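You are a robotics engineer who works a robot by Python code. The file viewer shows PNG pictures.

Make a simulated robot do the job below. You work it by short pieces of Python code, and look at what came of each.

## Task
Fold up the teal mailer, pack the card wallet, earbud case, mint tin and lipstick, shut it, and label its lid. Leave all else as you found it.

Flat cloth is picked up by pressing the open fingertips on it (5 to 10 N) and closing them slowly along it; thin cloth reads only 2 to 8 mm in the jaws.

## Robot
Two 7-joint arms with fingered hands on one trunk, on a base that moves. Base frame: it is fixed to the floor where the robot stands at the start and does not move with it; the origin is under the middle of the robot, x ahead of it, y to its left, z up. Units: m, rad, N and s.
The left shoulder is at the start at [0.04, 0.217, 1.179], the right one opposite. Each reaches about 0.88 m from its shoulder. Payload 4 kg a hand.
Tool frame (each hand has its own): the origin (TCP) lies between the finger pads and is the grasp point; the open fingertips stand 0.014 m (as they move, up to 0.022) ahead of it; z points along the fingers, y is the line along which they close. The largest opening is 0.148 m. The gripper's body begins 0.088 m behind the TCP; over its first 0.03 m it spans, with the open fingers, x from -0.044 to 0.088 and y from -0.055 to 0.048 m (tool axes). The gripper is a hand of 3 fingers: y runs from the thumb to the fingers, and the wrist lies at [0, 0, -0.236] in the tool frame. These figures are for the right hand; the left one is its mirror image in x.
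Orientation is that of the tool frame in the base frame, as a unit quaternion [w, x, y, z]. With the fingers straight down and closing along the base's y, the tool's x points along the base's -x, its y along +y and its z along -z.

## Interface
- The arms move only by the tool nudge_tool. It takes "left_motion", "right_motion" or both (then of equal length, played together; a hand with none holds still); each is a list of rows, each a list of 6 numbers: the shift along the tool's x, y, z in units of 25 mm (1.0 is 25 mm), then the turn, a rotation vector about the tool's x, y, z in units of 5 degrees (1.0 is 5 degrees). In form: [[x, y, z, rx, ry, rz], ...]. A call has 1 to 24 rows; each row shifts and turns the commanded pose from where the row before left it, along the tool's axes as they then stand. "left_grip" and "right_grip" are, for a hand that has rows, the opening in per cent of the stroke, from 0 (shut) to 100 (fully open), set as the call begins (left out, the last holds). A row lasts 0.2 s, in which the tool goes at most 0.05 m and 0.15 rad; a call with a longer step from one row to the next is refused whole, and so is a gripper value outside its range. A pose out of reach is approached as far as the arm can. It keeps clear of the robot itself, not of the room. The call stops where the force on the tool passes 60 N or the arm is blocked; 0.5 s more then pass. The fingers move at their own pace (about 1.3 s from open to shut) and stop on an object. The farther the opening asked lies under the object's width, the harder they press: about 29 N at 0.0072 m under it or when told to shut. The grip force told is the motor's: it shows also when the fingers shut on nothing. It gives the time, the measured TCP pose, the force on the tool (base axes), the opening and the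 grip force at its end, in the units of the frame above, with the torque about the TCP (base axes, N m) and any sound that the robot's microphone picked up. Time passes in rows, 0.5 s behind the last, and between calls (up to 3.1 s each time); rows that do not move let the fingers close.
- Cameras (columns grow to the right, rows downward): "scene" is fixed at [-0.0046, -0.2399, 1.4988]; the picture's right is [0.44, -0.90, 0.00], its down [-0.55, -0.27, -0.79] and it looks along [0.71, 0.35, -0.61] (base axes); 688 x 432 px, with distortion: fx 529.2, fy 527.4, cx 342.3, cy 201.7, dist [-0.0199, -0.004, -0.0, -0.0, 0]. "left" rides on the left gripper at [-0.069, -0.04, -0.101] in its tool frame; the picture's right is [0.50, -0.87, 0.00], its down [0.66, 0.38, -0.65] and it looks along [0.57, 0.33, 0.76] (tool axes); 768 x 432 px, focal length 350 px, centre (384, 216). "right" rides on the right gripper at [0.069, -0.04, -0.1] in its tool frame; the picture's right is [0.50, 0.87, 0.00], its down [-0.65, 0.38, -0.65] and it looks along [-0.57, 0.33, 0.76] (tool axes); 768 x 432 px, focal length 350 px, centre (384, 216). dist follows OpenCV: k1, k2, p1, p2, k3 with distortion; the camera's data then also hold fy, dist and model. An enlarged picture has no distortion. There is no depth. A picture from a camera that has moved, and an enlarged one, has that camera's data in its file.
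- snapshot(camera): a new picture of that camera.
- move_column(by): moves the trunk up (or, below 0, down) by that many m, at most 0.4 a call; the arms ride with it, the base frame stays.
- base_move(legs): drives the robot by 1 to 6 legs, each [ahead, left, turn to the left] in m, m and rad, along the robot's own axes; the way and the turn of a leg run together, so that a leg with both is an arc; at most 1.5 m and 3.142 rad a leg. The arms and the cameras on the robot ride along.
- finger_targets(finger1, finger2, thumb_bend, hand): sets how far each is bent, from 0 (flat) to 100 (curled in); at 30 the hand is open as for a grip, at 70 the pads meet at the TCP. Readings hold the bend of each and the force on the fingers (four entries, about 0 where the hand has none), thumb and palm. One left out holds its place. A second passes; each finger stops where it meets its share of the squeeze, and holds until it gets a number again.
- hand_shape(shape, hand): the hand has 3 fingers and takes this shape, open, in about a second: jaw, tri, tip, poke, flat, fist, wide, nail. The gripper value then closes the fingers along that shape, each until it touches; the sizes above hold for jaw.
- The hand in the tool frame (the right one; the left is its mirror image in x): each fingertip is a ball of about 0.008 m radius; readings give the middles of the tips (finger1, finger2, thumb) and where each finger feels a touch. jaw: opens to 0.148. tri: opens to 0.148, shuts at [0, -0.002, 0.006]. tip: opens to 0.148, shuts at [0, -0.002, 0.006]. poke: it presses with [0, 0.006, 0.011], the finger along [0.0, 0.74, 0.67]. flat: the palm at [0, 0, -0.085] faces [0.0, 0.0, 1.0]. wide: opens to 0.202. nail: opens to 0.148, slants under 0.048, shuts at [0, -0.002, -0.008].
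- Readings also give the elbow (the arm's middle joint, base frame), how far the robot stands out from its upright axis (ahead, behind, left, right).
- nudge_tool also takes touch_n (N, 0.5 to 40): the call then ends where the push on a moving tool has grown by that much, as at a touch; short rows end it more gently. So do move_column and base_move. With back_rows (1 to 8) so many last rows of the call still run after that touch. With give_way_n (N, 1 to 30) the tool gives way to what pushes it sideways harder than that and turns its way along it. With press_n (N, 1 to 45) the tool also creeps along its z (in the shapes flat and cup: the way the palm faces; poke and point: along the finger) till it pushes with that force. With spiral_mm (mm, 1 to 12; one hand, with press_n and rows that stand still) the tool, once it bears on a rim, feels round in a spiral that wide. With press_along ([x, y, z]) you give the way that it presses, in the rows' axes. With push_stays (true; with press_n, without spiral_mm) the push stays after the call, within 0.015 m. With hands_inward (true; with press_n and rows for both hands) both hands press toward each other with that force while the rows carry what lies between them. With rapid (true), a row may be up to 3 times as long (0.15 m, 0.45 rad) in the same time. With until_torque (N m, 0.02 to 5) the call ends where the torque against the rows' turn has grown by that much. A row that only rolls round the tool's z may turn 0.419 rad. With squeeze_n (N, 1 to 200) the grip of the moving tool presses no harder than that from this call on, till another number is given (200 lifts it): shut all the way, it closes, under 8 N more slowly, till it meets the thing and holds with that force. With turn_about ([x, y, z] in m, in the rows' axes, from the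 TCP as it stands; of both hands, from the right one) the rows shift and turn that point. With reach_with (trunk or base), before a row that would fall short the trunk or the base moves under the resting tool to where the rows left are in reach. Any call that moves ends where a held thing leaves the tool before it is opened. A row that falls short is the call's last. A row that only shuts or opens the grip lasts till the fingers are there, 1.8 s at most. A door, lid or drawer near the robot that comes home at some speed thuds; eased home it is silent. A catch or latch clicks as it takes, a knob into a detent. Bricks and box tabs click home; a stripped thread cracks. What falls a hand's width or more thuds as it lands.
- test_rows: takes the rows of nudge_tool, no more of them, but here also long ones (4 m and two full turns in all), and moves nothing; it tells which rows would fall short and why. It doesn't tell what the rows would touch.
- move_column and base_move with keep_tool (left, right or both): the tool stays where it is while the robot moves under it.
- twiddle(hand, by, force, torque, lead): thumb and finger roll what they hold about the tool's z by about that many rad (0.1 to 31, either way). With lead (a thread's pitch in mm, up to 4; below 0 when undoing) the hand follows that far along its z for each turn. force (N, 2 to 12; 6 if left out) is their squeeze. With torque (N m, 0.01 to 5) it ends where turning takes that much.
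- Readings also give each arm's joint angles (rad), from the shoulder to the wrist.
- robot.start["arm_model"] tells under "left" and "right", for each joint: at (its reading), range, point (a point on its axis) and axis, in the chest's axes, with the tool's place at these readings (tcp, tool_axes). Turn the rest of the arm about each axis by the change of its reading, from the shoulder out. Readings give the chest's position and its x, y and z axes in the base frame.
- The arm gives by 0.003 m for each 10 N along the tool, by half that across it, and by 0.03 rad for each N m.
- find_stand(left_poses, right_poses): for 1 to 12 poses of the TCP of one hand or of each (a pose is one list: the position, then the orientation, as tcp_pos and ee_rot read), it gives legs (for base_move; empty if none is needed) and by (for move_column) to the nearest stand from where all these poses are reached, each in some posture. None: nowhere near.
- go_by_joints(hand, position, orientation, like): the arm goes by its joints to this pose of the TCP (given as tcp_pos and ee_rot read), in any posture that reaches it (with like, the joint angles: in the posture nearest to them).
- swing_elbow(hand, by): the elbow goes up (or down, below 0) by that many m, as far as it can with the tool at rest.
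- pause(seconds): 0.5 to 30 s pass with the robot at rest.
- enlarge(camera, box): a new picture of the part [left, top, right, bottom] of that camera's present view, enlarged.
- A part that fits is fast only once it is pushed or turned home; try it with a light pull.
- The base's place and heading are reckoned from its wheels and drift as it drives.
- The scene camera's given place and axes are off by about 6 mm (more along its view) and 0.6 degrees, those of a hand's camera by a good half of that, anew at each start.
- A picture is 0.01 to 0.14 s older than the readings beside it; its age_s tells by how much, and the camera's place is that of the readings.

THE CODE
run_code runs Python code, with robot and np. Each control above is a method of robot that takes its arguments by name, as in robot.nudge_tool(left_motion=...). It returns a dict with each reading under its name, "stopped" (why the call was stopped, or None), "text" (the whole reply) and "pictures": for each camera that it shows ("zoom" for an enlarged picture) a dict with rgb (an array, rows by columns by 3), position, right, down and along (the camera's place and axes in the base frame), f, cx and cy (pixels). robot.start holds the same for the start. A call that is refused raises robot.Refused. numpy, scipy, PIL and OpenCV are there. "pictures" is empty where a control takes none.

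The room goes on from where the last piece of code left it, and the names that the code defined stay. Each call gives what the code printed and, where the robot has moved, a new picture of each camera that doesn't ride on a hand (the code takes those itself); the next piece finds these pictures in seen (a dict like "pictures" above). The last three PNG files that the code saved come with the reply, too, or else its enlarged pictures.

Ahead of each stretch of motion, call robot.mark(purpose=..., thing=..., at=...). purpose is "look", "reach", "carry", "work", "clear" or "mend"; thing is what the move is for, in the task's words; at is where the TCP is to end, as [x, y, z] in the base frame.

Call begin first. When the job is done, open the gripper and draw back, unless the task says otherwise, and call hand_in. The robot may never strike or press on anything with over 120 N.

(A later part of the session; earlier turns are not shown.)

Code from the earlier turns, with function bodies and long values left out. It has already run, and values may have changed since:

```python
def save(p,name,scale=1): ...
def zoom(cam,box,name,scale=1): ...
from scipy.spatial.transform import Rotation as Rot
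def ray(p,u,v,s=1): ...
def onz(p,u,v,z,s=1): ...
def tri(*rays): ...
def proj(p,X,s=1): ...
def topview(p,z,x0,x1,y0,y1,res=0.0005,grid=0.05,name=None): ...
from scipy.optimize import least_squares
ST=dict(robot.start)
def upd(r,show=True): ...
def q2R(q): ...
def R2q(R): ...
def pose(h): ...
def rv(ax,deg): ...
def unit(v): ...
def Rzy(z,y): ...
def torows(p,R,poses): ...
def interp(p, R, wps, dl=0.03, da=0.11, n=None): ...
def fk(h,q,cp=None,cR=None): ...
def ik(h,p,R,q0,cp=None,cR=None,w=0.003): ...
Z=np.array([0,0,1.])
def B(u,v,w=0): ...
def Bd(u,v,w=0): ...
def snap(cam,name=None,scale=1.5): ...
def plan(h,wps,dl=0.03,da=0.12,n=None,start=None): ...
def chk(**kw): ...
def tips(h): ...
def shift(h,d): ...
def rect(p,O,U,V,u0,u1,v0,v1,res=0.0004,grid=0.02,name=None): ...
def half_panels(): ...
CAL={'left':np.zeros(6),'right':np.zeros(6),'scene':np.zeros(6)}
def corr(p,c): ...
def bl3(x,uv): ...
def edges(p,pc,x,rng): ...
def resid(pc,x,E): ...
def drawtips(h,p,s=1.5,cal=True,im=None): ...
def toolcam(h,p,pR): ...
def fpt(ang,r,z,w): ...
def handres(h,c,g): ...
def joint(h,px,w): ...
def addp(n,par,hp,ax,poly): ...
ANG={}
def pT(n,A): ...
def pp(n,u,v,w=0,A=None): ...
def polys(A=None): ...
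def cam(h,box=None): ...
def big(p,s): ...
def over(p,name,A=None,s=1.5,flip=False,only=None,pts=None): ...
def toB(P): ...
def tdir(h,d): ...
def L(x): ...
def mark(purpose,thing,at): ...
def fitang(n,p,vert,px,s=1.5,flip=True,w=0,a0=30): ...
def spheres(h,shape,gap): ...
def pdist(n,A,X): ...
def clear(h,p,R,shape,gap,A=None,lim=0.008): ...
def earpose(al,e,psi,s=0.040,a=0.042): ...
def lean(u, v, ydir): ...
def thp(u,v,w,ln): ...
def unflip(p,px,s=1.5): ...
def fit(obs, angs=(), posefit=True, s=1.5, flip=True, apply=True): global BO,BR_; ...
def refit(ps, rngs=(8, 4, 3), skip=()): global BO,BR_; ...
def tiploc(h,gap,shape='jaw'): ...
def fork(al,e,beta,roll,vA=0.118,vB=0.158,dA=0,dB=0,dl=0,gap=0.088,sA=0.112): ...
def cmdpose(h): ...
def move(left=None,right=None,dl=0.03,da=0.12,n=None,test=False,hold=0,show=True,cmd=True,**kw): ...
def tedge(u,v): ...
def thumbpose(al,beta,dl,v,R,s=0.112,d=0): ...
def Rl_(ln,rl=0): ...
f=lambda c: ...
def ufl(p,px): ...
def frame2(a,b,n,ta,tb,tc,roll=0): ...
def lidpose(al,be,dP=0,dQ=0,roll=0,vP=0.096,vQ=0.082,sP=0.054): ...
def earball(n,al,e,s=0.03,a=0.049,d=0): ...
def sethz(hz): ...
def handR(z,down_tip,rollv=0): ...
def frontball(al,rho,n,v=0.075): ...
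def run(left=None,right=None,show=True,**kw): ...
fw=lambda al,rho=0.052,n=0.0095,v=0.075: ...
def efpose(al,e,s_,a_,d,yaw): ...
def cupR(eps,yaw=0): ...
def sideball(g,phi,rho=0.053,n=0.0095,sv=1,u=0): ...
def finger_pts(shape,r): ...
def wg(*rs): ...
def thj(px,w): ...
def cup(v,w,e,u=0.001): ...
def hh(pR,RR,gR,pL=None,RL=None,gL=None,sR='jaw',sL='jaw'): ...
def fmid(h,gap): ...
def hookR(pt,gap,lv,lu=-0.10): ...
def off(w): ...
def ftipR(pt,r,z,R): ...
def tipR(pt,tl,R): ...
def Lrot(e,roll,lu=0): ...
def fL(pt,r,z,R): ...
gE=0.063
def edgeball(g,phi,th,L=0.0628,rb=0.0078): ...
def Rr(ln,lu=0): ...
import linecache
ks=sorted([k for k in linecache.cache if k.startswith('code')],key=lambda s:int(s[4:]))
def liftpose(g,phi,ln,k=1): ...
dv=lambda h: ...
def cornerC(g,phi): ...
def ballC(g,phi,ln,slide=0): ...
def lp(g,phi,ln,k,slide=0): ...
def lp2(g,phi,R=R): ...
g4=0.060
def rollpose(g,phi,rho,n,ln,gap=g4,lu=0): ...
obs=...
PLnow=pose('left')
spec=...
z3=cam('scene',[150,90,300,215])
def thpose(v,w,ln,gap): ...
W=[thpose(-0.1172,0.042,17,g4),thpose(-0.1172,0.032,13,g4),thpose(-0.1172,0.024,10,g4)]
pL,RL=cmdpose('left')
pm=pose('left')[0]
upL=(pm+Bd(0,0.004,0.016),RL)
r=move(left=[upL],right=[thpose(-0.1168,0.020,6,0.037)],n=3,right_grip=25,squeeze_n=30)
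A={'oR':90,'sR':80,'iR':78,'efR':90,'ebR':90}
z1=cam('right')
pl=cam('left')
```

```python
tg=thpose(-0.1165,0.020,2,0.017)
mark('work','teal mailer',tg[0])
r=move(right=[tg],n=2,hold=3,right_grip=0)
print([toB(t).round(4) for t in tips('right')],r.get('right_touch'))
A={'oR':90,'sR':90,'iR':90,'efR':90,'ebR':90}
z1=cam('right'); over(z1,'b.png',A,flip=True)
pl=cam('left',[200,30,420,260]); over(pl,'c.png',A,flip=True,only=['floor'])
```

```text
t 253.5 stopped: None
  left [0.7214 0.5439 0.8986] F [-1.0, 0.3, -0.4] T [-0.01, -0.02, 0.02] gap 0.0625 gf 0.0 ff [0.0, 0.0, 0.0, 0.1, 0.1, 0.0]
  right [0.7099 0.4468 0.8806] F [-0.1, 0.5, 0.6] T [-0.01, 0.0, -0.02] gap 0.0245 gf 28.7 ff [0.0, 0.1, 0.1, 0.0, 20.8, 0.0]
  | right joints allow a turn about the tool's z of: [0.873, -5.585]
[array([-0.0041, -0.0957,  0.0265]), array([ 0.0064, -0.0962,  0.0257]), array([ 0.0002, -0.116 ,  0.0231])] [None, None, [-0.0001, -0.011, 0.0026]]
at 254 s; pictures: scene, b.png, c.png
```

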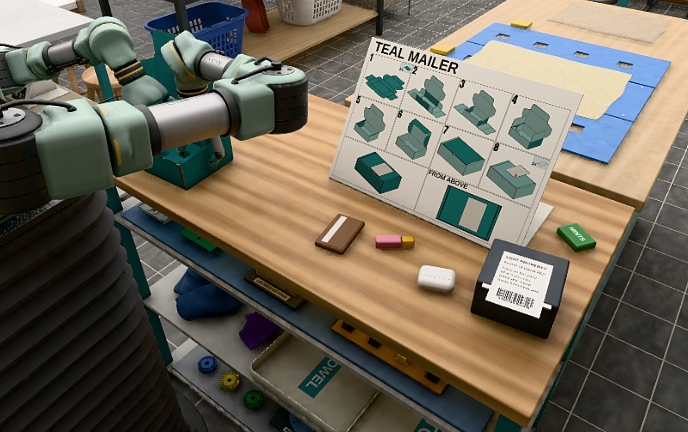

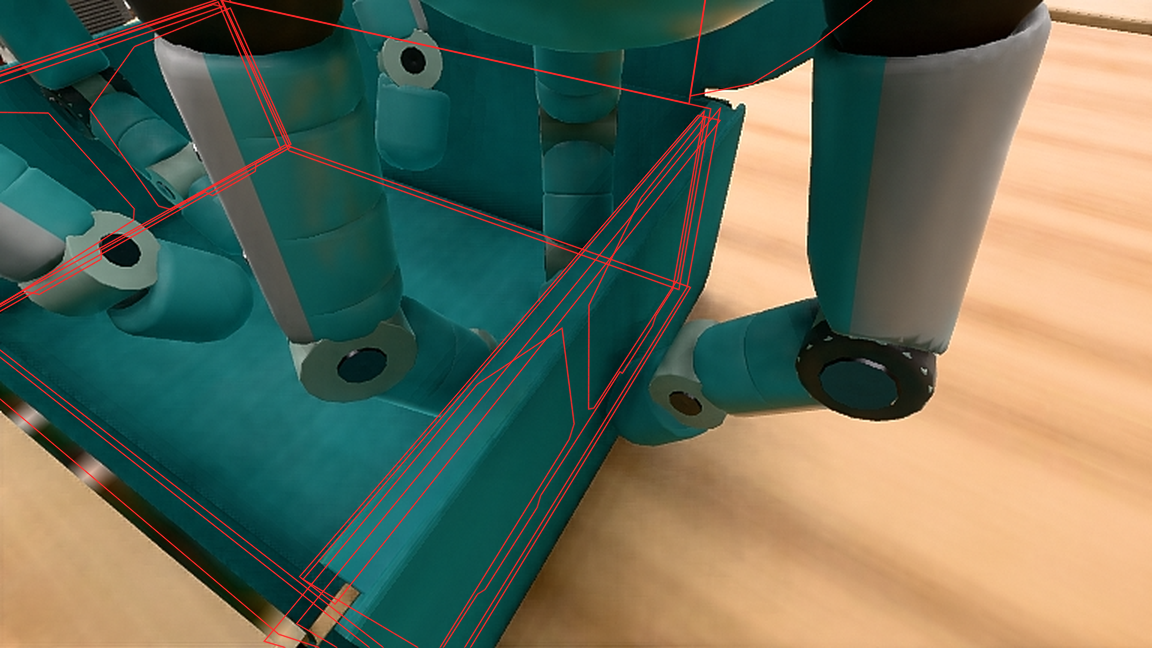

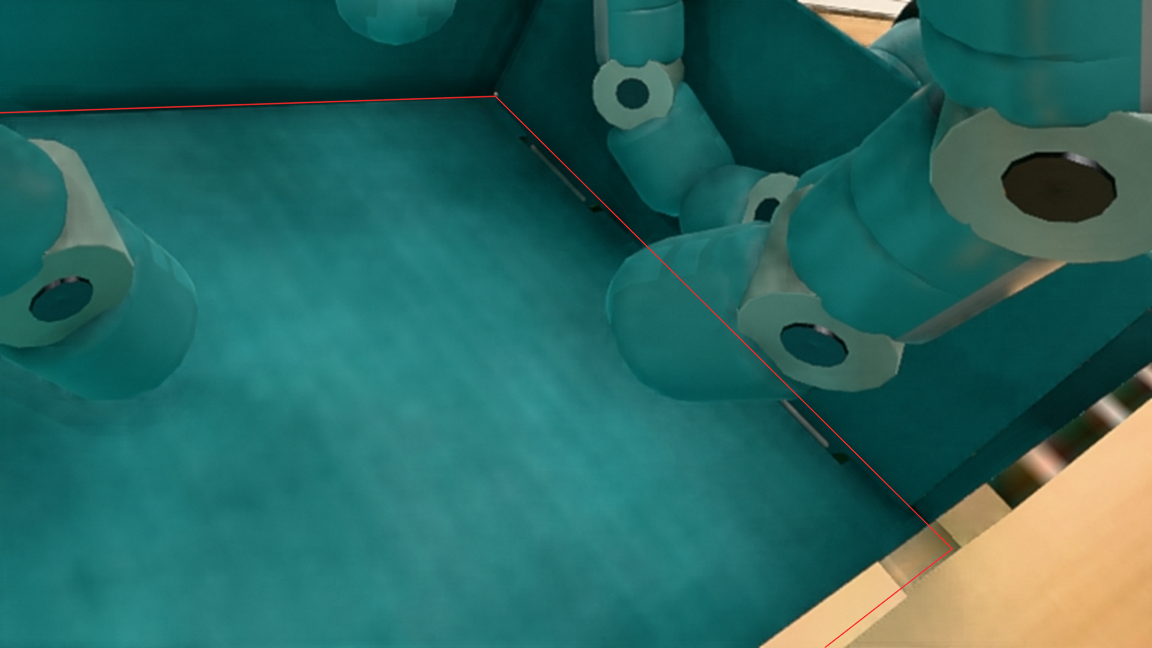

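```python
p,R=cmdpose('right'); tl=np.array(ST['right_fingertips'][2]); t0=p+R@tl
PR=[(p,R)]*2+[tipR(t0,tl,Rr(a)) for a in (0,-2,-4,-6)]+[tipR(t0,tl,Rr(-6))]
mark('work','teal mailer',PR[-1][0])
r=run(right=PR,press_n=20,press_along=tdir('right',-Z))
print([toB(t).round(4) for t in tips('right')],r.get('right_touch'))
pl=cam('left',[200,30,420,260]); over(pl,'c.png',A,flip=True,only=['floor'])
z1=cam('right'); over(z1,'b.png',A,flip=True)
```

```text
t 255.2 stopped: None
  left [0.7209 0.5439 0.8987] F [-0.5, 0.1, -0.3] T [0.0, 0.01, 0.02] gap 0.0625 gf 0.0 ff [0.0, 0.1, 0.0, 0.0, 0.0, 0.1]
  right [0.71   0.4469 0.8773] F [-1.9, -2.7, 19.6] T [0.0, 0.03, 0.02] gap 0.025 gf 29.3 ff [0.0, 0.0, 0.0, 0.1, 27.9, 0.0]
  | right joints allow a turn about the tool's z of: [0.873, -5.585]
  | heard: click, click
[array([-0.004 , -0.0955,  0.0227]), array([ 0.0049, -0.0962,  0.023 ]), array([ 0.0003, -0.1161,  0.0219])] [None, None, [-0.0002, -0.0122, 0.0022]]
at 255 s; pictures: scene, c.png, b.png
```

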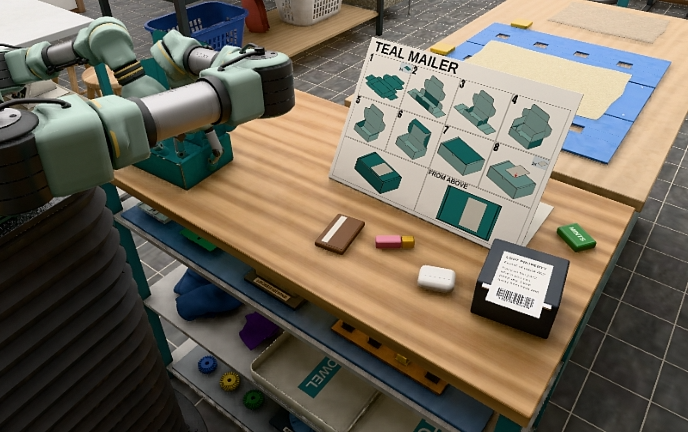

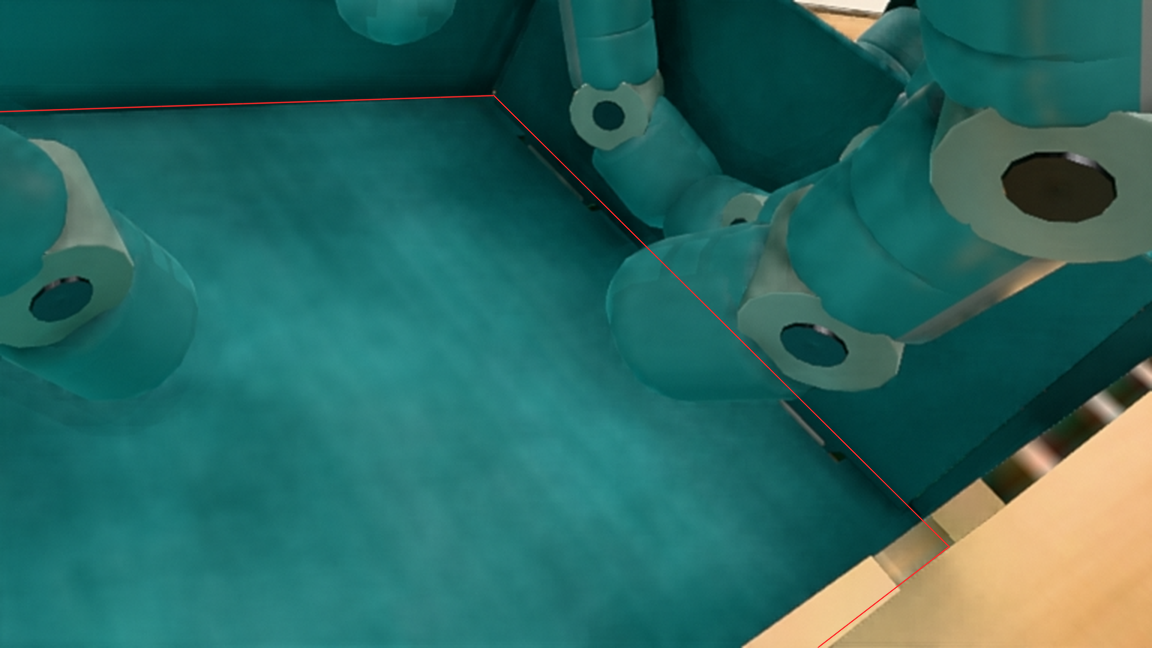

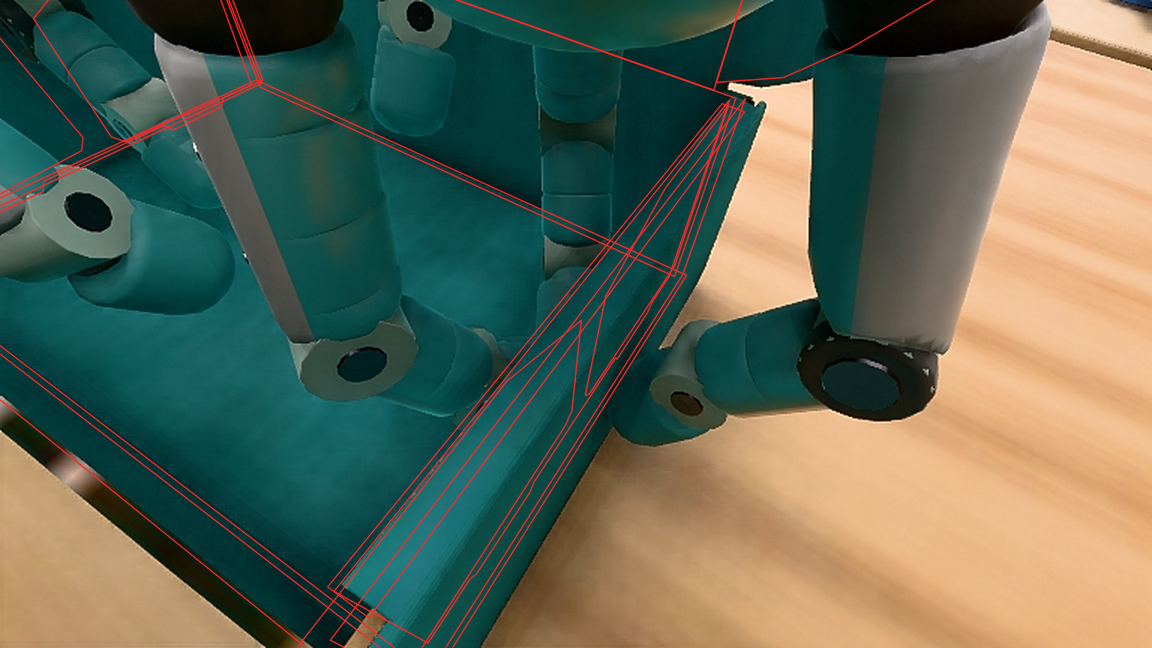

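```python
ANG.update({'oR':90,'sR':90,'iR':90,'efR':90,'ebR':90,'front':88,'back':89})
zA=cam('scene',[300,195,470,305]); save(zA,'a.png',1.5)
zB=cam('scene',[455,205,625,345]); save(zB,'b.png',1.5)
zC=cam('scene',[310,20,610,270]); save(zC,'c.png',1.5)
print(zA['rgb'].shape,zB['rgb'].shape,zC['rgb'].shape)
print(CAL)
```

```text
(433, 688, 3) (433, 688, 3) (433, 688, 3)
{'left': array([ 0.0041, -0.0007, -0.0043, -0.0061, -0.0008, -0.0004]), 'right': array([ 0.0008,  0.0056, -0.001 , -0.0024,  0.0006,  0.0005]), 'scene': array([-0.0217, -0.0027, -0.0083, -0.004 ,  0.0119,  0.0046])}
at 255 s; pictures: a.png, b.png, c.png
```

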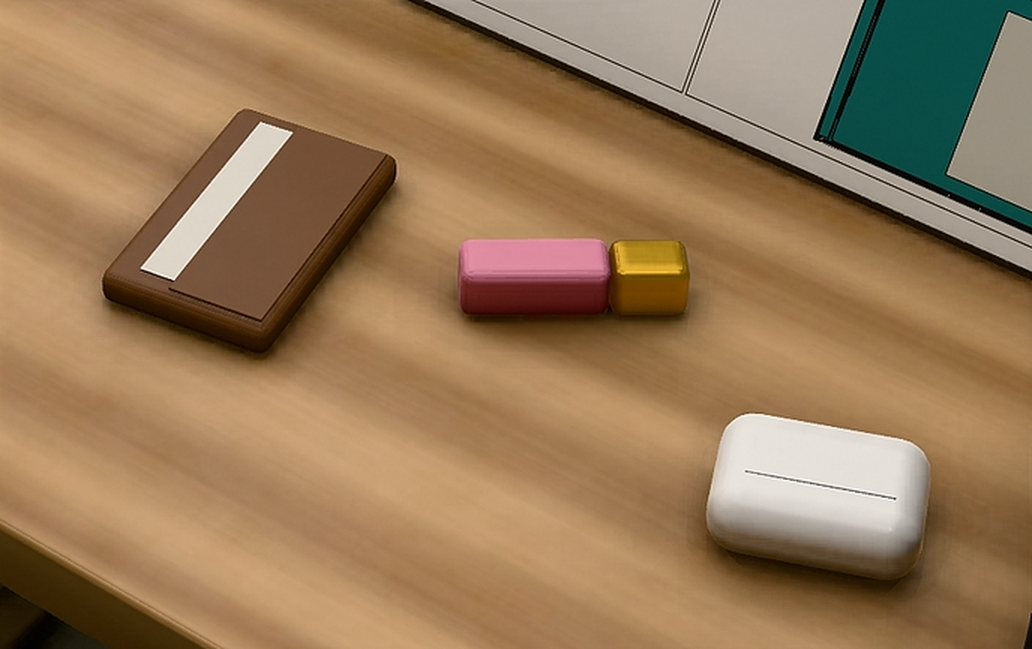

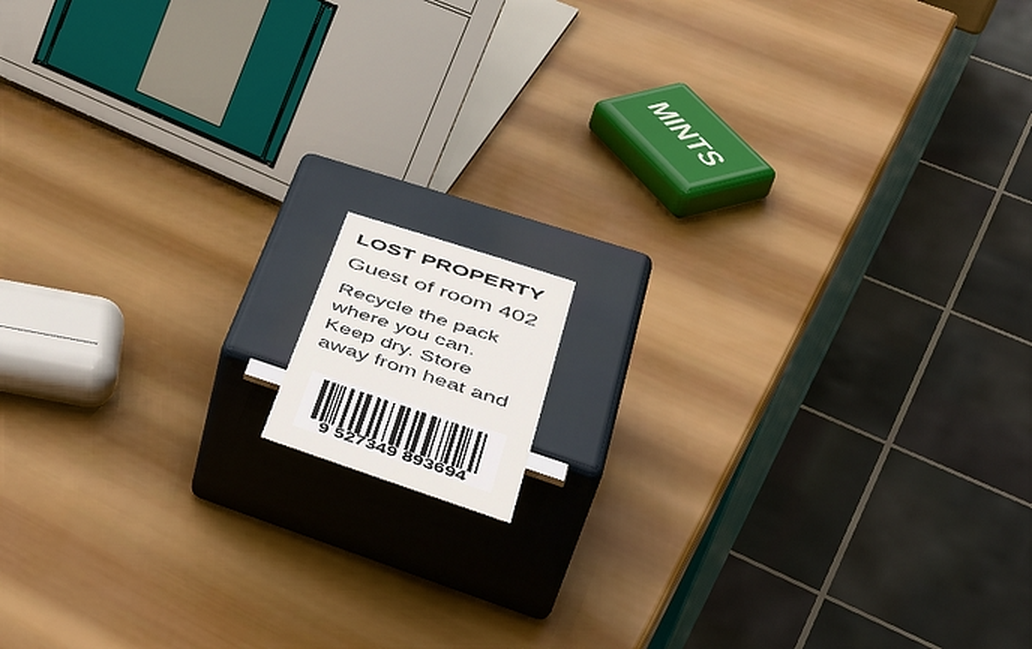

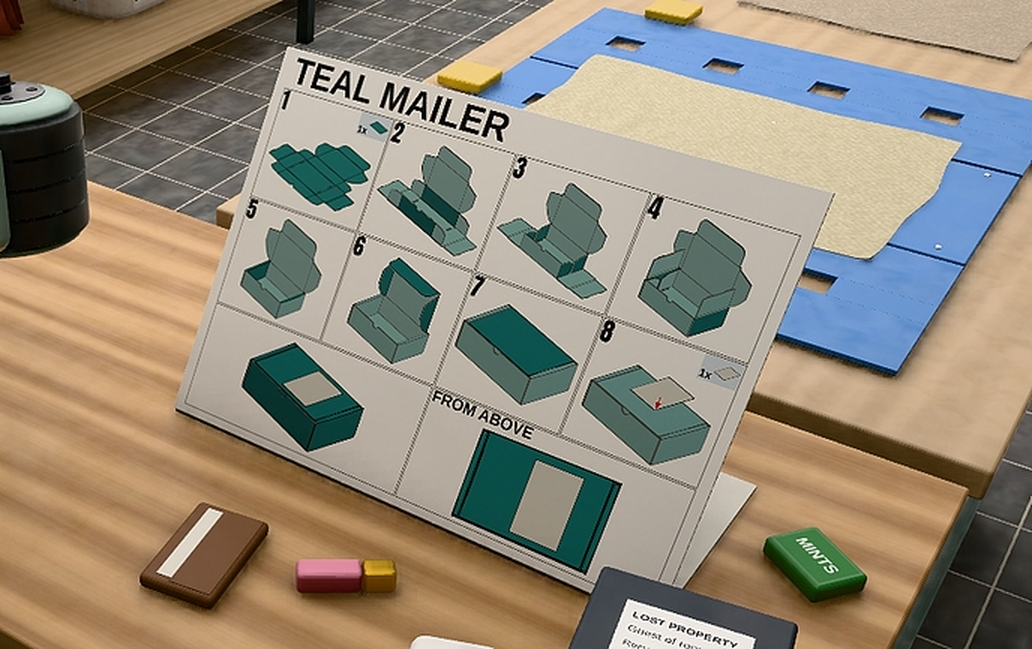

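```python
TZ=0.8515
def cuboid(obs,x0,z0=TZ):
    # obs: (pic,(sx,sy,sz),pixel)  sx,sy in +-1, sz 0/1
    def P(x,s): return np.array([x[0],x[1],z0])+rv(Z,x[2])@np.array([s[0]*x[3]/2,s[1]*x[4]/2,s[2]*x[5]])
    f=lambda x:np.concatenate([proj(p,P(x,s),1.5)[0]-np.array(px) for p,s,px in obs])
    r=least_squares(f,x0,x_scale=[.01,.01,5,.01,.01,.01]); print(r.x.round(4),'rms',np.sqrt((r.fun**2).mean()).round(1)); return r.x
IT={}
IT['wallet']=cuboid([(zA,(1,1,1),(243,107)),(zA,(1,-1,1),(398,156)),(zA,(-1,-1,1),(268,329)),(zA,(-1,1,1),(101,274)),(zA,(-1,-1,0),(266,356)),(zA,(-1,1,0),(102,298)),(zA,(1,-1,0),(397,180))],[0.655,0.095,0,0.1,0.06,0.012])
IT['lip']=cuboid([(zA,(1,1,1),(462,238)),(zA,(1,-1,1),(686,240)),(zA,(-1,1,1),(458,277)),(zA,(-1,-1,1),(690,279)),(zA,(-1,1,0),(459,315)),(zA,(-1,-1,0),(689,317))],[0.685,-0.01,20,0.02,0.07,0.02])
IT['ear']=cuboid([(zA,(1,1,1),(733,409)),(zA,(1,-1,1),(937,441)),(zA,(-1,1,1),(706,495)),(zA,(-1,-1,1),(918,533)),(zA,(-1,1,0),(706,546)),(zA,(-1,-1,0),(913,587))],[0.62,-0.1,10,0.04,0.06,0.02])
IT['tin']=cuboid([(zB,(-1,1,1),(594,101)),(zB,(1,1,1),(683,80)),(zB,(1,-1,1),(779,168)),(zB,(-1,-1,1),(682,196)),(zB,(-1,1,0),(588,125)),(zB,(-1,-1,0),(677,221)),(zB,(1,-1,0),(770,194))],[0.83,-0.3,-40,0.04,0.06,0.02])
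IT['disp']=cuboid([(zB,(1,1,1),(303,151)),(zB,(1,-1,1),(655,256)),(zB,(-1,-1,1),(601,478)),(zB,(-1,1,1),(220,348)),(zB,(-1,1,0),(191,496)),(zB,(-1,-1,0),(548,623))],[0.65,-0.24,0,0.1,0.1,0.06])
zt=TZ+IT['disp'][5]
LB=np.array([onz(zB,*px,zt+0.001,1.5) for px in [(347,212),(576,282),(511,523),(261,436)]]); print(LB.round(4),np.linalg.norm(LB-np.roll(LB,-1,0),axis=1).round(4))
print('bar',[onz(zB,*px,zt,1.5).round(4) for px in [(247,358),(243,374),(568,464),(565,479)]])
print('card',[onz(zC,*px,TZ,1.5).round(3) for px in [(176,410),(588,594),(755,484),(687,583),(968,487)]])
ps=cam('scene'); print('table corner',onz(ps,526,423,TZ).round(3),onz(ps,116,186,TZ).round(3))
```

```text
[ 0.6522  0.0982 -1.7577  0.093   0.057   0.0102] rms 1.1
[ 0.6703 -0.0028 24.67    0.018   0.0705  0.0157] rms 1.5
[ 0.6117 -0.1002 10.2232  0.0367  0.0585  0.0209] rms 2.6
[  0.8306  -0.3007 -46.4081   0.0441   0.058    0.0129] rms 1.7
[ 0.6275 -0.2294 -1.2608  0.1102  0.1207  0.0721] rms 1.3
[[ 0.6569 -0.1913  0.9246]
 [ 0.6557 -0.2686  0.9246]
 [ 0.5392 -0.2656  0.9246]
 [ 0.541  -0.1885  0.9246]] [0.0773 0.1165 0.0771 0.1159]
bar [array([ 0.5735, -0.1764,  0.9236]), array([ 0.5659, -0.1769,  0.9236]), array([ 0.5721, -0.278 ,  0.9236]), array([ 0.5654, -0.278 ,  0.9236])]
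card [array([0.812, 0.202, 0.852]), array([ 0.736, -0.161,  0.852]), array([ 0.918, -0.249,  0.852]), array([ 0.778, -0.222,  0.852]), array([ 0.986, -0.4  ,  0.852])]
table corner [ 0.42  -0.285  0.852] [0.589 0.592 0.852]
at 255 s; pictures: none, as the robot has not moved
```

```python
def Rdown(ydeg,lu=0,lv=0):
    a=np.radians(ydeg); return Rzy(-np.array([lu,lv,1.0]),np.array([np.cos(a),np.sin(a),0]))
def P7(p,R): q=Rot.from_matrix(R).as_quat(); return [float(x) for x in list(p)+[q[3],q[0],q[1],q[2]]]
tin=P7([0.831,-0.301,0.865],Rdown(134))
tinL=P7([0.831,-0.301,0.865],Rdown(134,-0.1,0.02))
wal=P7([0.652,0.098,0.865],Rdown(88)); ear=P7([0.612,-0.10,0.865],Rdown(10)); lip=P7([0.67,-0.003,0.865],Rdown(25))
bx=[P7([0.655,0.29,0.87],Rdown(79)),P7([0.665,0.38,0.87],Rdown(79))]
for nm,ps_ in (('tin',[tin]),('tin+boxR',[tin,bx[0]]),('all',[tin,wal,ear,lip]+bx),('all lean',[tinL,wal,ear,lip]+bx),('no tin',[wal,ear,lip]+bx)):
    r=robot.find_stand(right_poses=ps_); print(nm,r['text'])
print(robot.start['stands out'],ST['stands out'],ST['robot x, y, heading'])
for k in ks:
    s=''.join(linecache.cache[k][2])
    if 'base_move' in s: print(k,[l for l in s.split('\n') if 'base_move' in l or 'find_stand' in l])
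```

```text
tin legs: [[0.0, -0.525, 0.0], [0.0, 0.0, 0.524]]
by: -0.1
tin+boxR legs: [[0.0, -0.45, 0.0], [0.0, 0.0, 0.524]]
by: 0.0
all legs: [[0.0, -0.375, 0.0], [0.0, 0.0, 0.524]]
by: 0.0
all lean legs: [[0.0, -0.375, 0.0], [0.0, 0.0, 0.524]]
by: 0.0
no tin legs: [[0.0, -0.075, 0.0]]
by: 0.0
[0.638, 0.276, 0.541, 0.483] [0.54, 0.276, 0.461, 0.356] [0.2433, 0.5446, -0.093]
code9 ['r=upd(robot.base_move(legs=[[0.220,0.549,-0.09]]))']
at 255 s; pictures: scene
```

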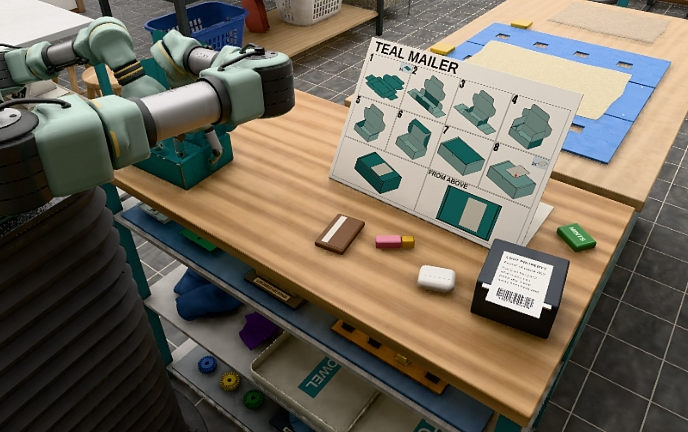

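```python
pR,RR=cmdpose('right'); pm=pose('right')[0]; pL,RL=cmdpose('left')
def yheadR(deg,lu=0,lv=0): return Rdown(deg,lu,lv)
w=IT['wallet']; yw=88.2
Rw=Rdown(yw)
cw=np.array([w[0],w[1],0])
preW=(np.array([w[0],w[1],TZ+0.085])+Rw[:,1]*0.016,Rw)
upR=(pm+Bd(-0.003,0,0.075),Rr(0,-0.03))
WR=[(pm+[0,0,0.002],RR),upR,(B(-0.02,-0.2,0.125),Rdown(84,-0.03,0)),preW]
parkL=(B(-0.12,0.21,0.16),lean(-0.35,0.45,(0.35,-1,0)))
WLf=[(pL+[0,0,0.004],RL),(pL+Bd(-0.003,0,0.075),RL),(B(-0.05,0.07,0.14),lean(-0.15,0.45,(0.1,-1,0))),parkL]
PR=[WR[0]]+interp(*WR[0],WR[1:2],n=3)+interp(*WR[1],WR[2:],n=10)
PL=[WLf[0]]+interp(*WLf[0],WLf[1:2],n=3)+interp(*WLf[1],WLf[2:],n=10)
for a,b in list(zip(PL,PR))[1:9]: print(clear('left',*a,'jaw',gE,None,0.008),clear('right',*b,'jaw',0.07,None,0.008),hh(*b,0.07,*a,gE))
print(robot.test_rows(left_motion=torows(pL,RL,PL),right_motion=torows(pR,RR,PR))['text'])
mark('clear','teal mailer',upR[0])
r=run(left=PL[:4],right=PR[:4],right_grip=35)
assert not r['stopped']
mark('reach','card wallet',preW[0]-[0,0,0.07])
r=run(left=PL[4:],right=PR[4:],right_grip=74)
pr=cam('right'); ps=cam('scene',[90,20,330,230]); pl=cam('left')
def cub(x,z0=TZ): return np.array([np.array([x[0],x[1],z0])+rv(Z,x[2])@np.array([a*x[3]/2,b*x[4]/2,c*x[5]]) for a in(-1,1) for b in(-1,1) for c in(0,1)])
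over(pr,'b.png',flip=True,pts=np.r_[cub(IT['wallet']),cub(IT['lip'])]); over(ps,'a.png'); over(pl,'c.png',flip=True)
```

```text
[] ['lid/f2.prox0 7'] L.f1.tip/R.f1.prox0 30
[] [] L.f1.tip0/R.f1.mid 32
[] [] L.f1.tip0/R.f1.mid 34
[] [] L.f1.tip0/R.f1.mid 84
[] [] L.f1.tip0/R.f1.prox0 136
[] [] L.f1.tip0/R.f1.prox0 189
[] [] L.f1.tip0/R.f1.prox0 241
[] [] L.f1.tip0/R.f1.prox0 296
every row is in reach
left fingertips at the last pose, as now bent (base frame): [[0.604, 0.743, 1.013], [0.67, 0.757, 1.025], [0.631, 0.803, 0.992]]
right fingertips at the last pose, as now bent (base frame): [[0.649, 0.118, 0.94], [0.659, 0.118, 0.941], [0.654, 0.098, 0.937]]
t 256.5 stopped: None
  left [0.7197 0.5441 0.9728] F [-0.2, -0.2, 1.4] T [-0.01, 0.01, 0.0] gap 0.0625 gf 0.1 ff [0.0, 0.1, 0.0, 0.0, 0.1, 0.0]
  right [0.7072 0.4481 0.9529] F [-0.4, -0.4, 0.3] T [0.02, 0.01, -0.01] gap 0.0503 gf 0.0 ff [0.0, 0.0, 0.1, 0.0, 0.1, 0.1]
  | left joints allow a turn about the tool's z of: [5.411, -1.222]
  | right joints allow a turn about the tool's z of: [1.047, -5.585]
t 259.8 stopped: None
  left [0.6331 0.7709 1.0164] F [-0.2, -0.2, 0.3] T [0.02, -0.04, 0.0] gap 0.0625 gf 0.0 ff [0.0, 0.0, 0.0, 0.1, 0.0, 0.0]
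  right [0.6511 0.1144 0.9385] F [0.1, -0.4, 0.6] T [-0.02, 0.01, -0.05] gap 0.1076 gf 0.1 ff [0.0, 0.0, 0.0, 0.0, 0.0, 0.1]
  | left joints allow a turn about the tool's z of: [5.411, -0.698]
  | right joints allow a turn about the tool's z of: [1.396, -4.712]
at 260 s; pictures: scene, b.png, a.png, c.png
```

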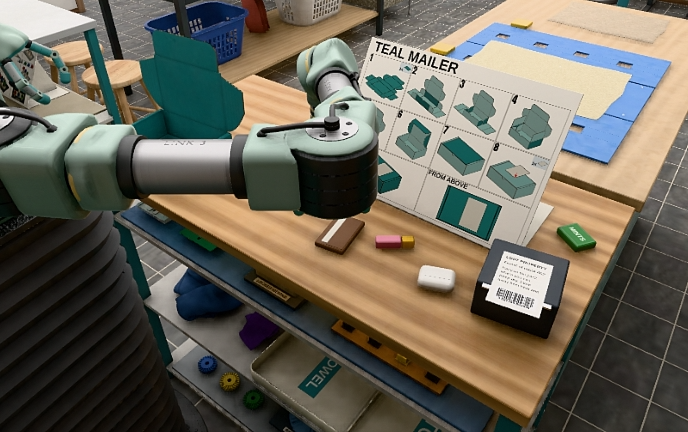

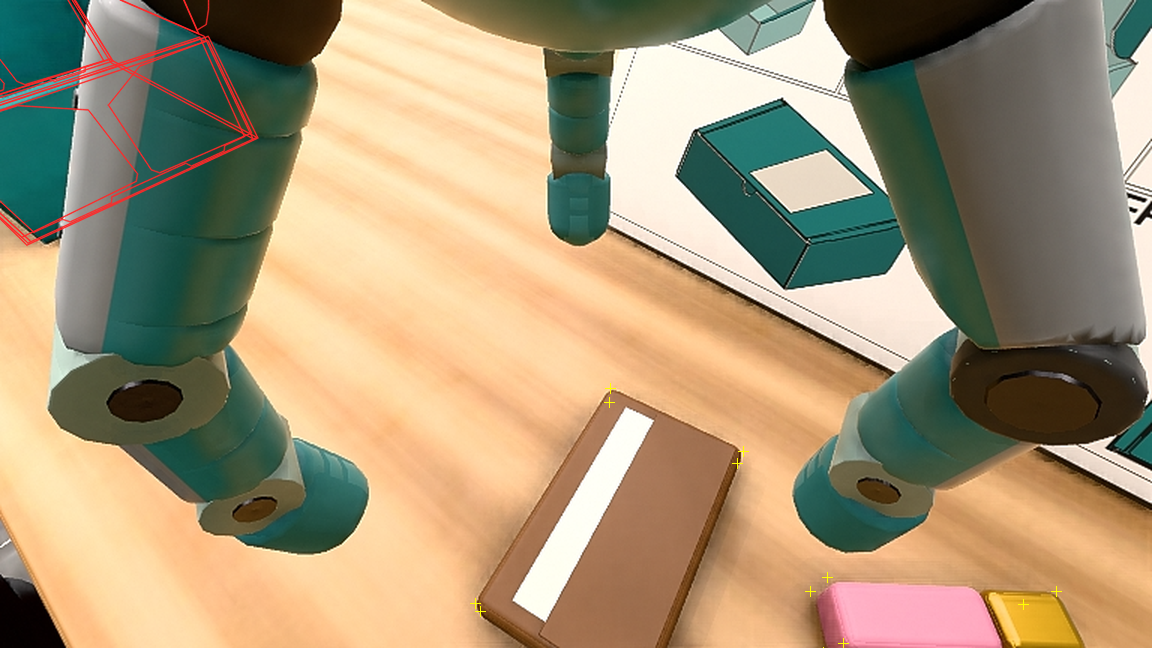

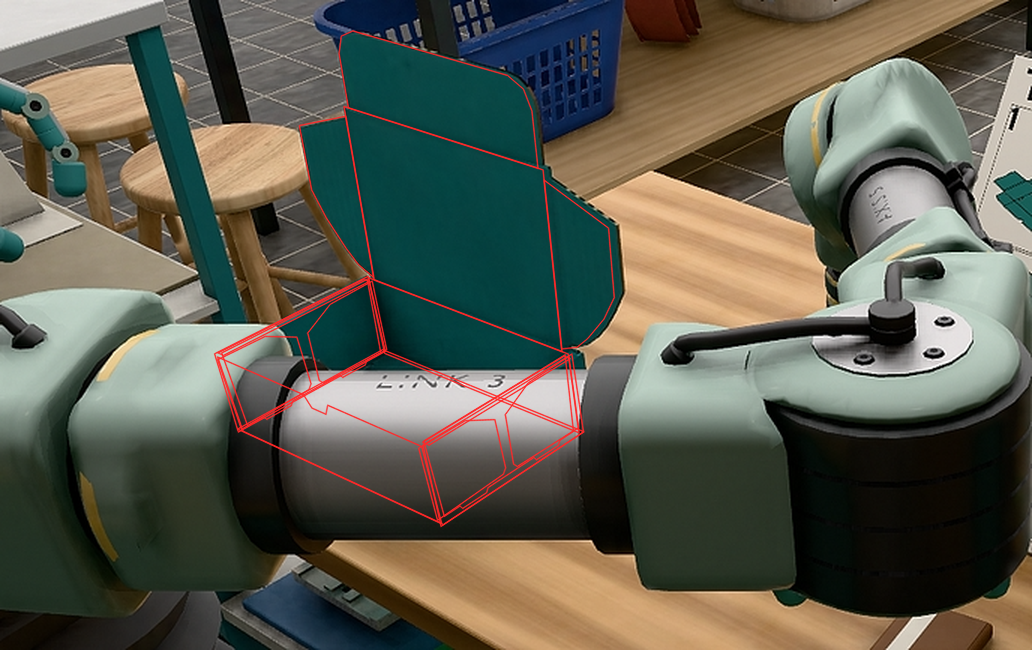

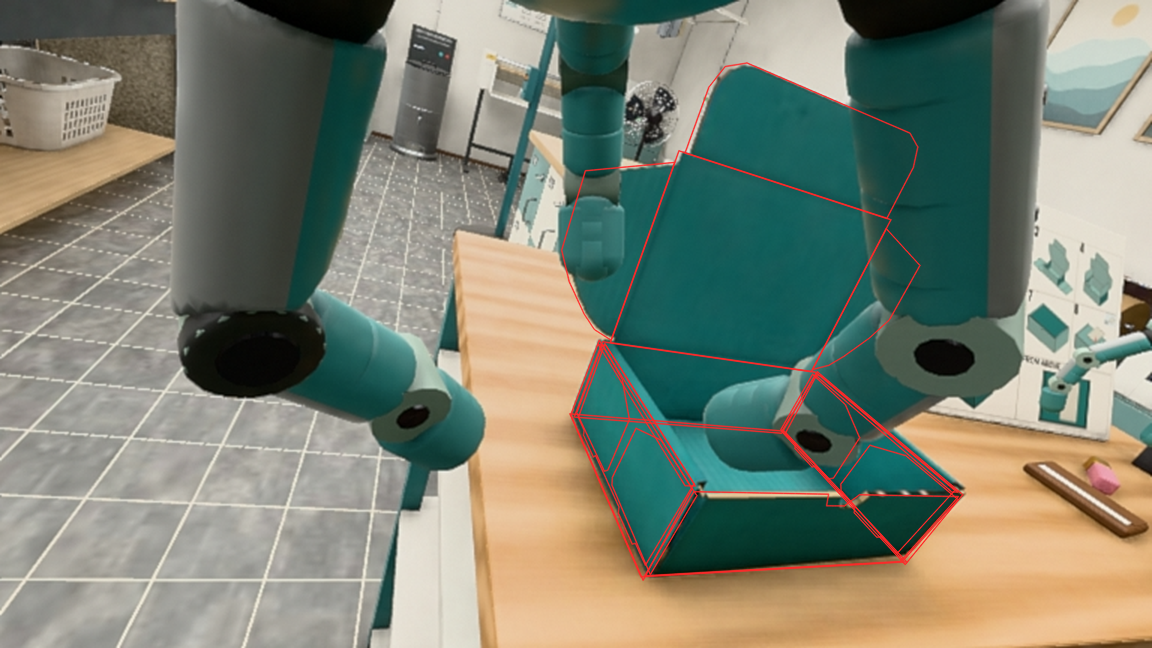

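```python
def descend_grip(h,pt,R,name,sq=12,ztab=TZ,dl=0.025):
    # pt: xy of TCP ; goes down till the fingertips meet the table, then shuts
    mark('reach',name,[pt[0],pt[1],ztab+0.0145])
    r=move(**{h:[(np.array([pt[0],pt[1],ztab+0.021]),R)]},dl=dl,show=False); assert not r['stopped']
    r=move(**{h:[(np.array([pt[0],pt[1],ztab+0.010]),R)]},dl=0.004,touch_n=2.5)
    return r
r=descend_grip('right',preW[0],Rw,'card wallet')
print(tips('right').round(4),r.get('right_touch'))
p,R=cmdpose('right')
r=move(right=[(p+[0,0,0.001],R)],n=1,hold=4,right_grip=0,squeeze_n=12)
print(ST['right_fingertips'],r.get('right_touch'))
pr=cam('right'); over(pr,'b.png',flip=True,pts=cub(IT['wallet']))
```

```text
t 262.4 stopped: stopped in row 3 (right hand): the force on the tool changed by as much as was asked; the commanded pose now lies on the row's line, as far along as the tool got
  left [0.6333 0.7713 1.0164] F [0.1, 0.1, 0.7] T [0.0, -0.02, 0.02] gap 0.0625 gf 0.0 ff [0.1, 0.0, 0.0, 0.1, 0.0, 0.1]
  right [0.6533 0.1156 0.8638] F [-0.9, 0.2, 1.4] T [0.02, -0.02, -0.02] gap 0.1092 gf 0.2 ff [0.3, 0.9, 0.0, 0.0, 0.0, 0.0]
  | right joints allow a turn about the tool's z of: [1.396, -4.712]
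  | stopped in row 3 (right hand): the force on the tool changed by as much as was asked; the commanded pose now lies on the row's line, as far along as the tool got
[[0.6008 0.1487 0.8581]
 [0.708  0.1449 0.8577]
 [0.6517 0.0537 0.8572]] [[0.0576, 0.0315, 0.0149], [-0.0579, 0.0296, 0.0152], None]
t 264.0 stopped: None
  left [0.6332 0.7713 1.0166] F [1.0, 0.4, 0.5] T [0.01, 0.0, -0.02] gap 0.0625 gf 0.0 ff [0.0, 0.0, 0.1, 0.1, 0.0, 0.0]
  right [0.6532 0.1157 0.8665] F [-0.3, 0.2, -0.6] T [0.0, 0.01, -0.03] gap 0.0784 gf 0.1 ff [0.5, 0.5, 0.0, 0.0, 1.2, 0.0]
  | right joints allow a turn about the tool's z of: [1.396, -4.712]
[[0.0396, 0.0236, 0.0062], [-0.0391, 0.0233, 0.0059], [0.0001, -0.0485, 0.0062]] [[0.0392, 0.0153, 0.0061], [-0.0391, 0.0151, 0.0061], [0.0003, -0.0427, 0.0067]]
at 264 s; pictures: scene, b.png
```

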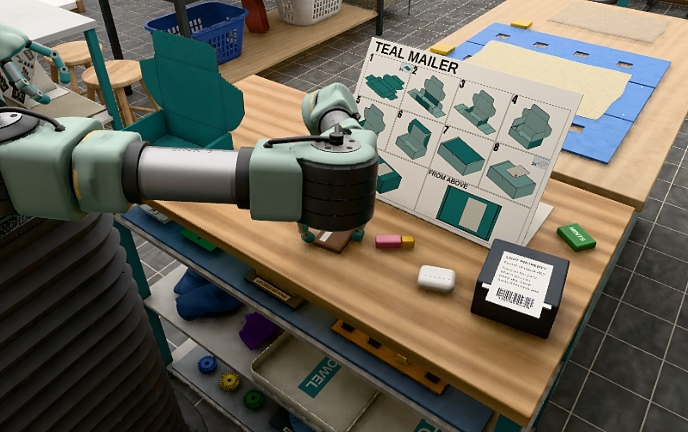

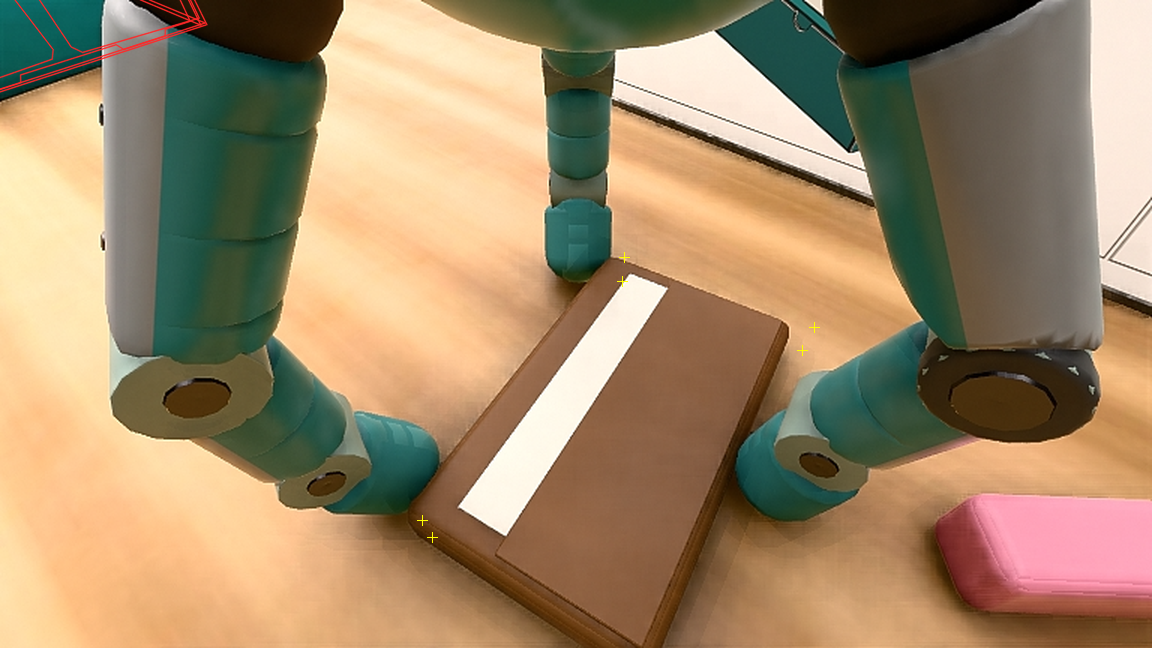

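```python
p,R=cmdpose('right')
Rb=Rzy(-Z,Bd(0,1,0))
over_=(B(-0.004,0.0537,0.098),Rb)
mark('carry','card wallet',B(0,0.0537,0.016))
PR=[(p,R)]*2+[(p+[0,0,0.004],R),(p+[0,0,0.015],R)]
PR+=interp(*PR[-1],[(p+[0.003,0.03,0.06],R),(B(-0.025,-0.20,0.112),Rb),(B(-0.018,-0.05,0.112),Rb),over_],dl=0.035)
r=run(right=PR)
print(ST['right_fingertips'],r.get('right_touch'))
pr=cam('right'); over(pr,'b.png',flip=True); pl=cam('left'); over(pl,'c.png',flip=True)
```

```text
t 268.9 stopped: None
  left [0.6333 0.7709 1.0154] F [0.5, -0.4, -0.3] T [0.0, 0.02, 0.01] gap 0.0625 gf 0.2 ff [0.0, 0.0, 0.0, 0.0, 0.0, 0.0]
  right [0.7274 0.6007 0.9527] F [-0.6, 0.9, -1.1] T [0.0, -0.04, -0.01] gap 0.0685 gf 12.0 ff [9.2, 7.5, 0.0, 0.0, 16.6, 0.0]
  | right joints allow a turn about the tool's z of: [0.873, -5.411]
[[0.0247, 0.0159, 0.0048], [-0.0282, 0.0177, 0.0049], [-0.0001, -0.0523, 0.0064]] [[0.0251, 0.0104, 0.0052], [-0.0281, 0.0116, 0.0044], [-0.0004, -0.0471, 0.0063]]
at 269 s; pictures: scene, b.png, c.png
```

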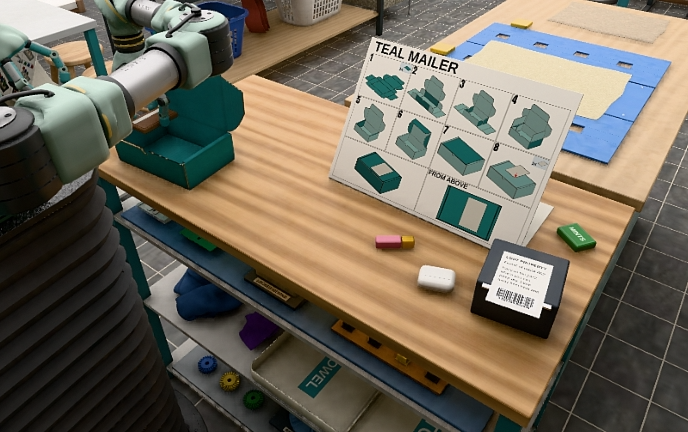

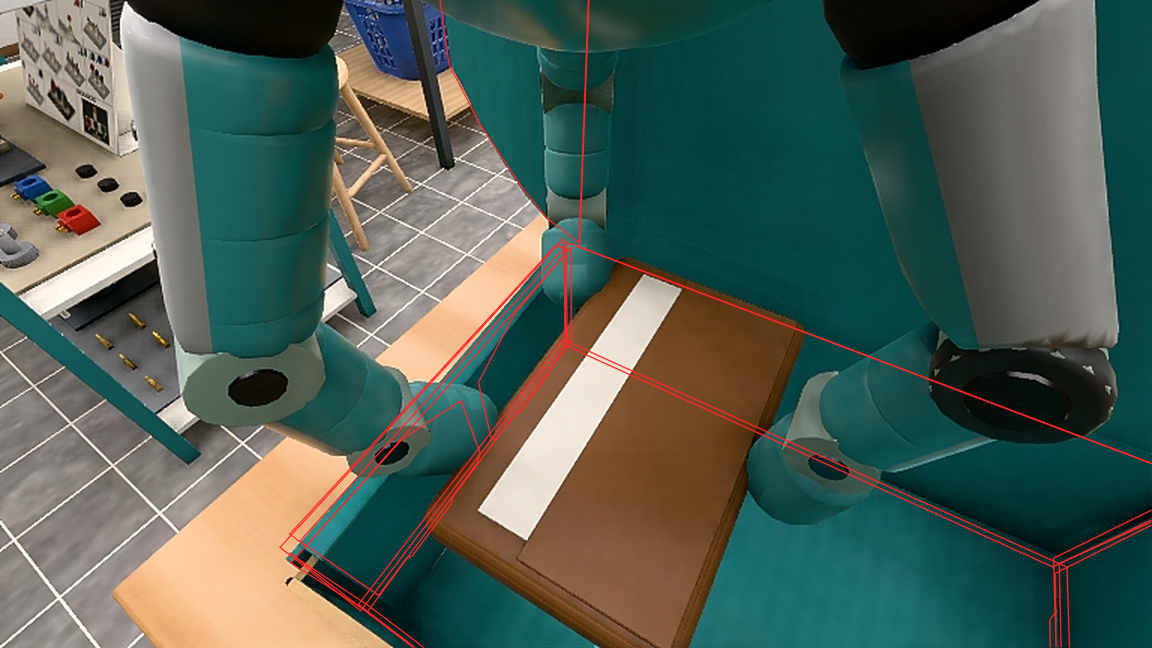

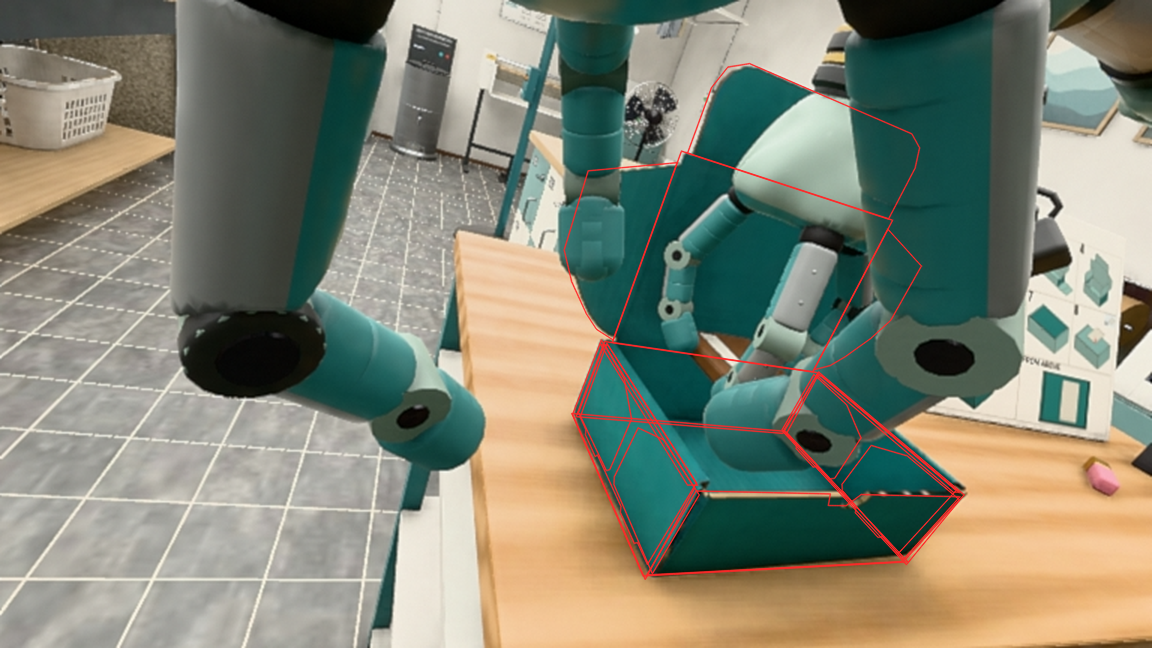

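```python
tg=B(-0.002,0.053,0.0)
mark('carry','card wallet',tg+[0,0,0.015])
r=move(right=[(tg+[0,0,0.024],Rb)],dl=0.025); assert not r['stopped']
r=move(right=[(tg+[0,0,0.010],Rb)],dl=0.004,touch_n=2.5)
print([toB(t).round(4) for t in tips('right')],r.get('right_touch'))
p,R=cmdpose('right')
mark('clear','card wallet',p+[0,0,0.09])
r=run(right=[(p+[0,0,0.0015],R)]*2,right_grip=65)
print([toB(t).round(4) for t in tips('right')],r.get('right_touch'))
pr=cam('right'); over(pr,'b.png',flip=True)
```

```text
t 270.1 stopped: None
  left [0.6333 0.7706 1.0155] F [0.3, 0.1, 0.5] T [0.02, 0.01, -0.02] gap 0.0625 gf 0.1 ff [0.0, 0.0, 0.0, 0.0, 0.0, 0.1]
  right [0.7292 0.5991 0.8779] F [0.2, -0.9, -0.8] T [0.0, -0.01, 0.0] gap 0.0685 gf 11.8 ff [9.1, 7.5, 0.0, 0.1, 16.6, 0.0]
  | right joints allow a turn about the tool's z of: [0.873, -5.585]
t 271.6 stopped: stopped in row 4 (right hand): the force on the tool changed by as much as was asked; the commanded pose now lies on the row's line, as far along as the tool got
  left [0.6337 0.7706 1.0151] F [0.0, -1.1, -0.1] T [0.02, 0.02, -0.04] gap 0.0625 gf 0.0 ff [0.0, 0.1, 0.0, 0.0, 0.1, 0.0]
  right [0.7298 0.5981 0.8679] F [-0.3, -0.2, -1.1] T [-0.02, -0.01, 0.01] gap 0.0689 gf 12.3 ff [9.1, 7.6, 0.1, 0.0, 16.6, 0.1]
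  | right joints allow a turn about the tool's z of: [0.873, -5.585]
  | stopped in row 4 (right hand): the force on the tool changed by as much as was asked; the commanded pose now lies on the row's line, as far along as the tool got
[array([-0.0253,  0.0688,  0.0085]), array([0.0276, 0.0704, 0.0084]), array([-0.0008,  0.0005,  0.0073])] [[0.0246, 0.0107, 0.0047], [-0.0274, 0.0113, 0.0052], [0.0002, -0.0475, 0.0051]]
t 272.6 stopped: None
  left [0.6333 0.7705 1.0154] F [1.2, -0.3, -0.4] T [0.0, 0.04, 0.0] gap 0.0625 gf 0.1 ff [0.1, 0.0, 0.0, 0.0, 0.1, 0.0]
  right [0.729  0.5983 0.8695] F [0.9, -0.1, -0.8] T [0.01, 0.0, 0.03] gap 0.0918 gf 0.1 ff [0.4, 0.0, 0.1, 0.0, 0.1, 0.1]
  | right joints allow a turn about the tool's z of: [0.873, -5.585]
[array([-0.0448,  0.0784,  0.0088]), array([0.0413, 0.0771, 0.0086]), array([-0.0023, -0.012 ,  0.0091])] [[0.0554, 0.042, -0.0466], None, None]
at 273 s; pictures: scene, b.png
```

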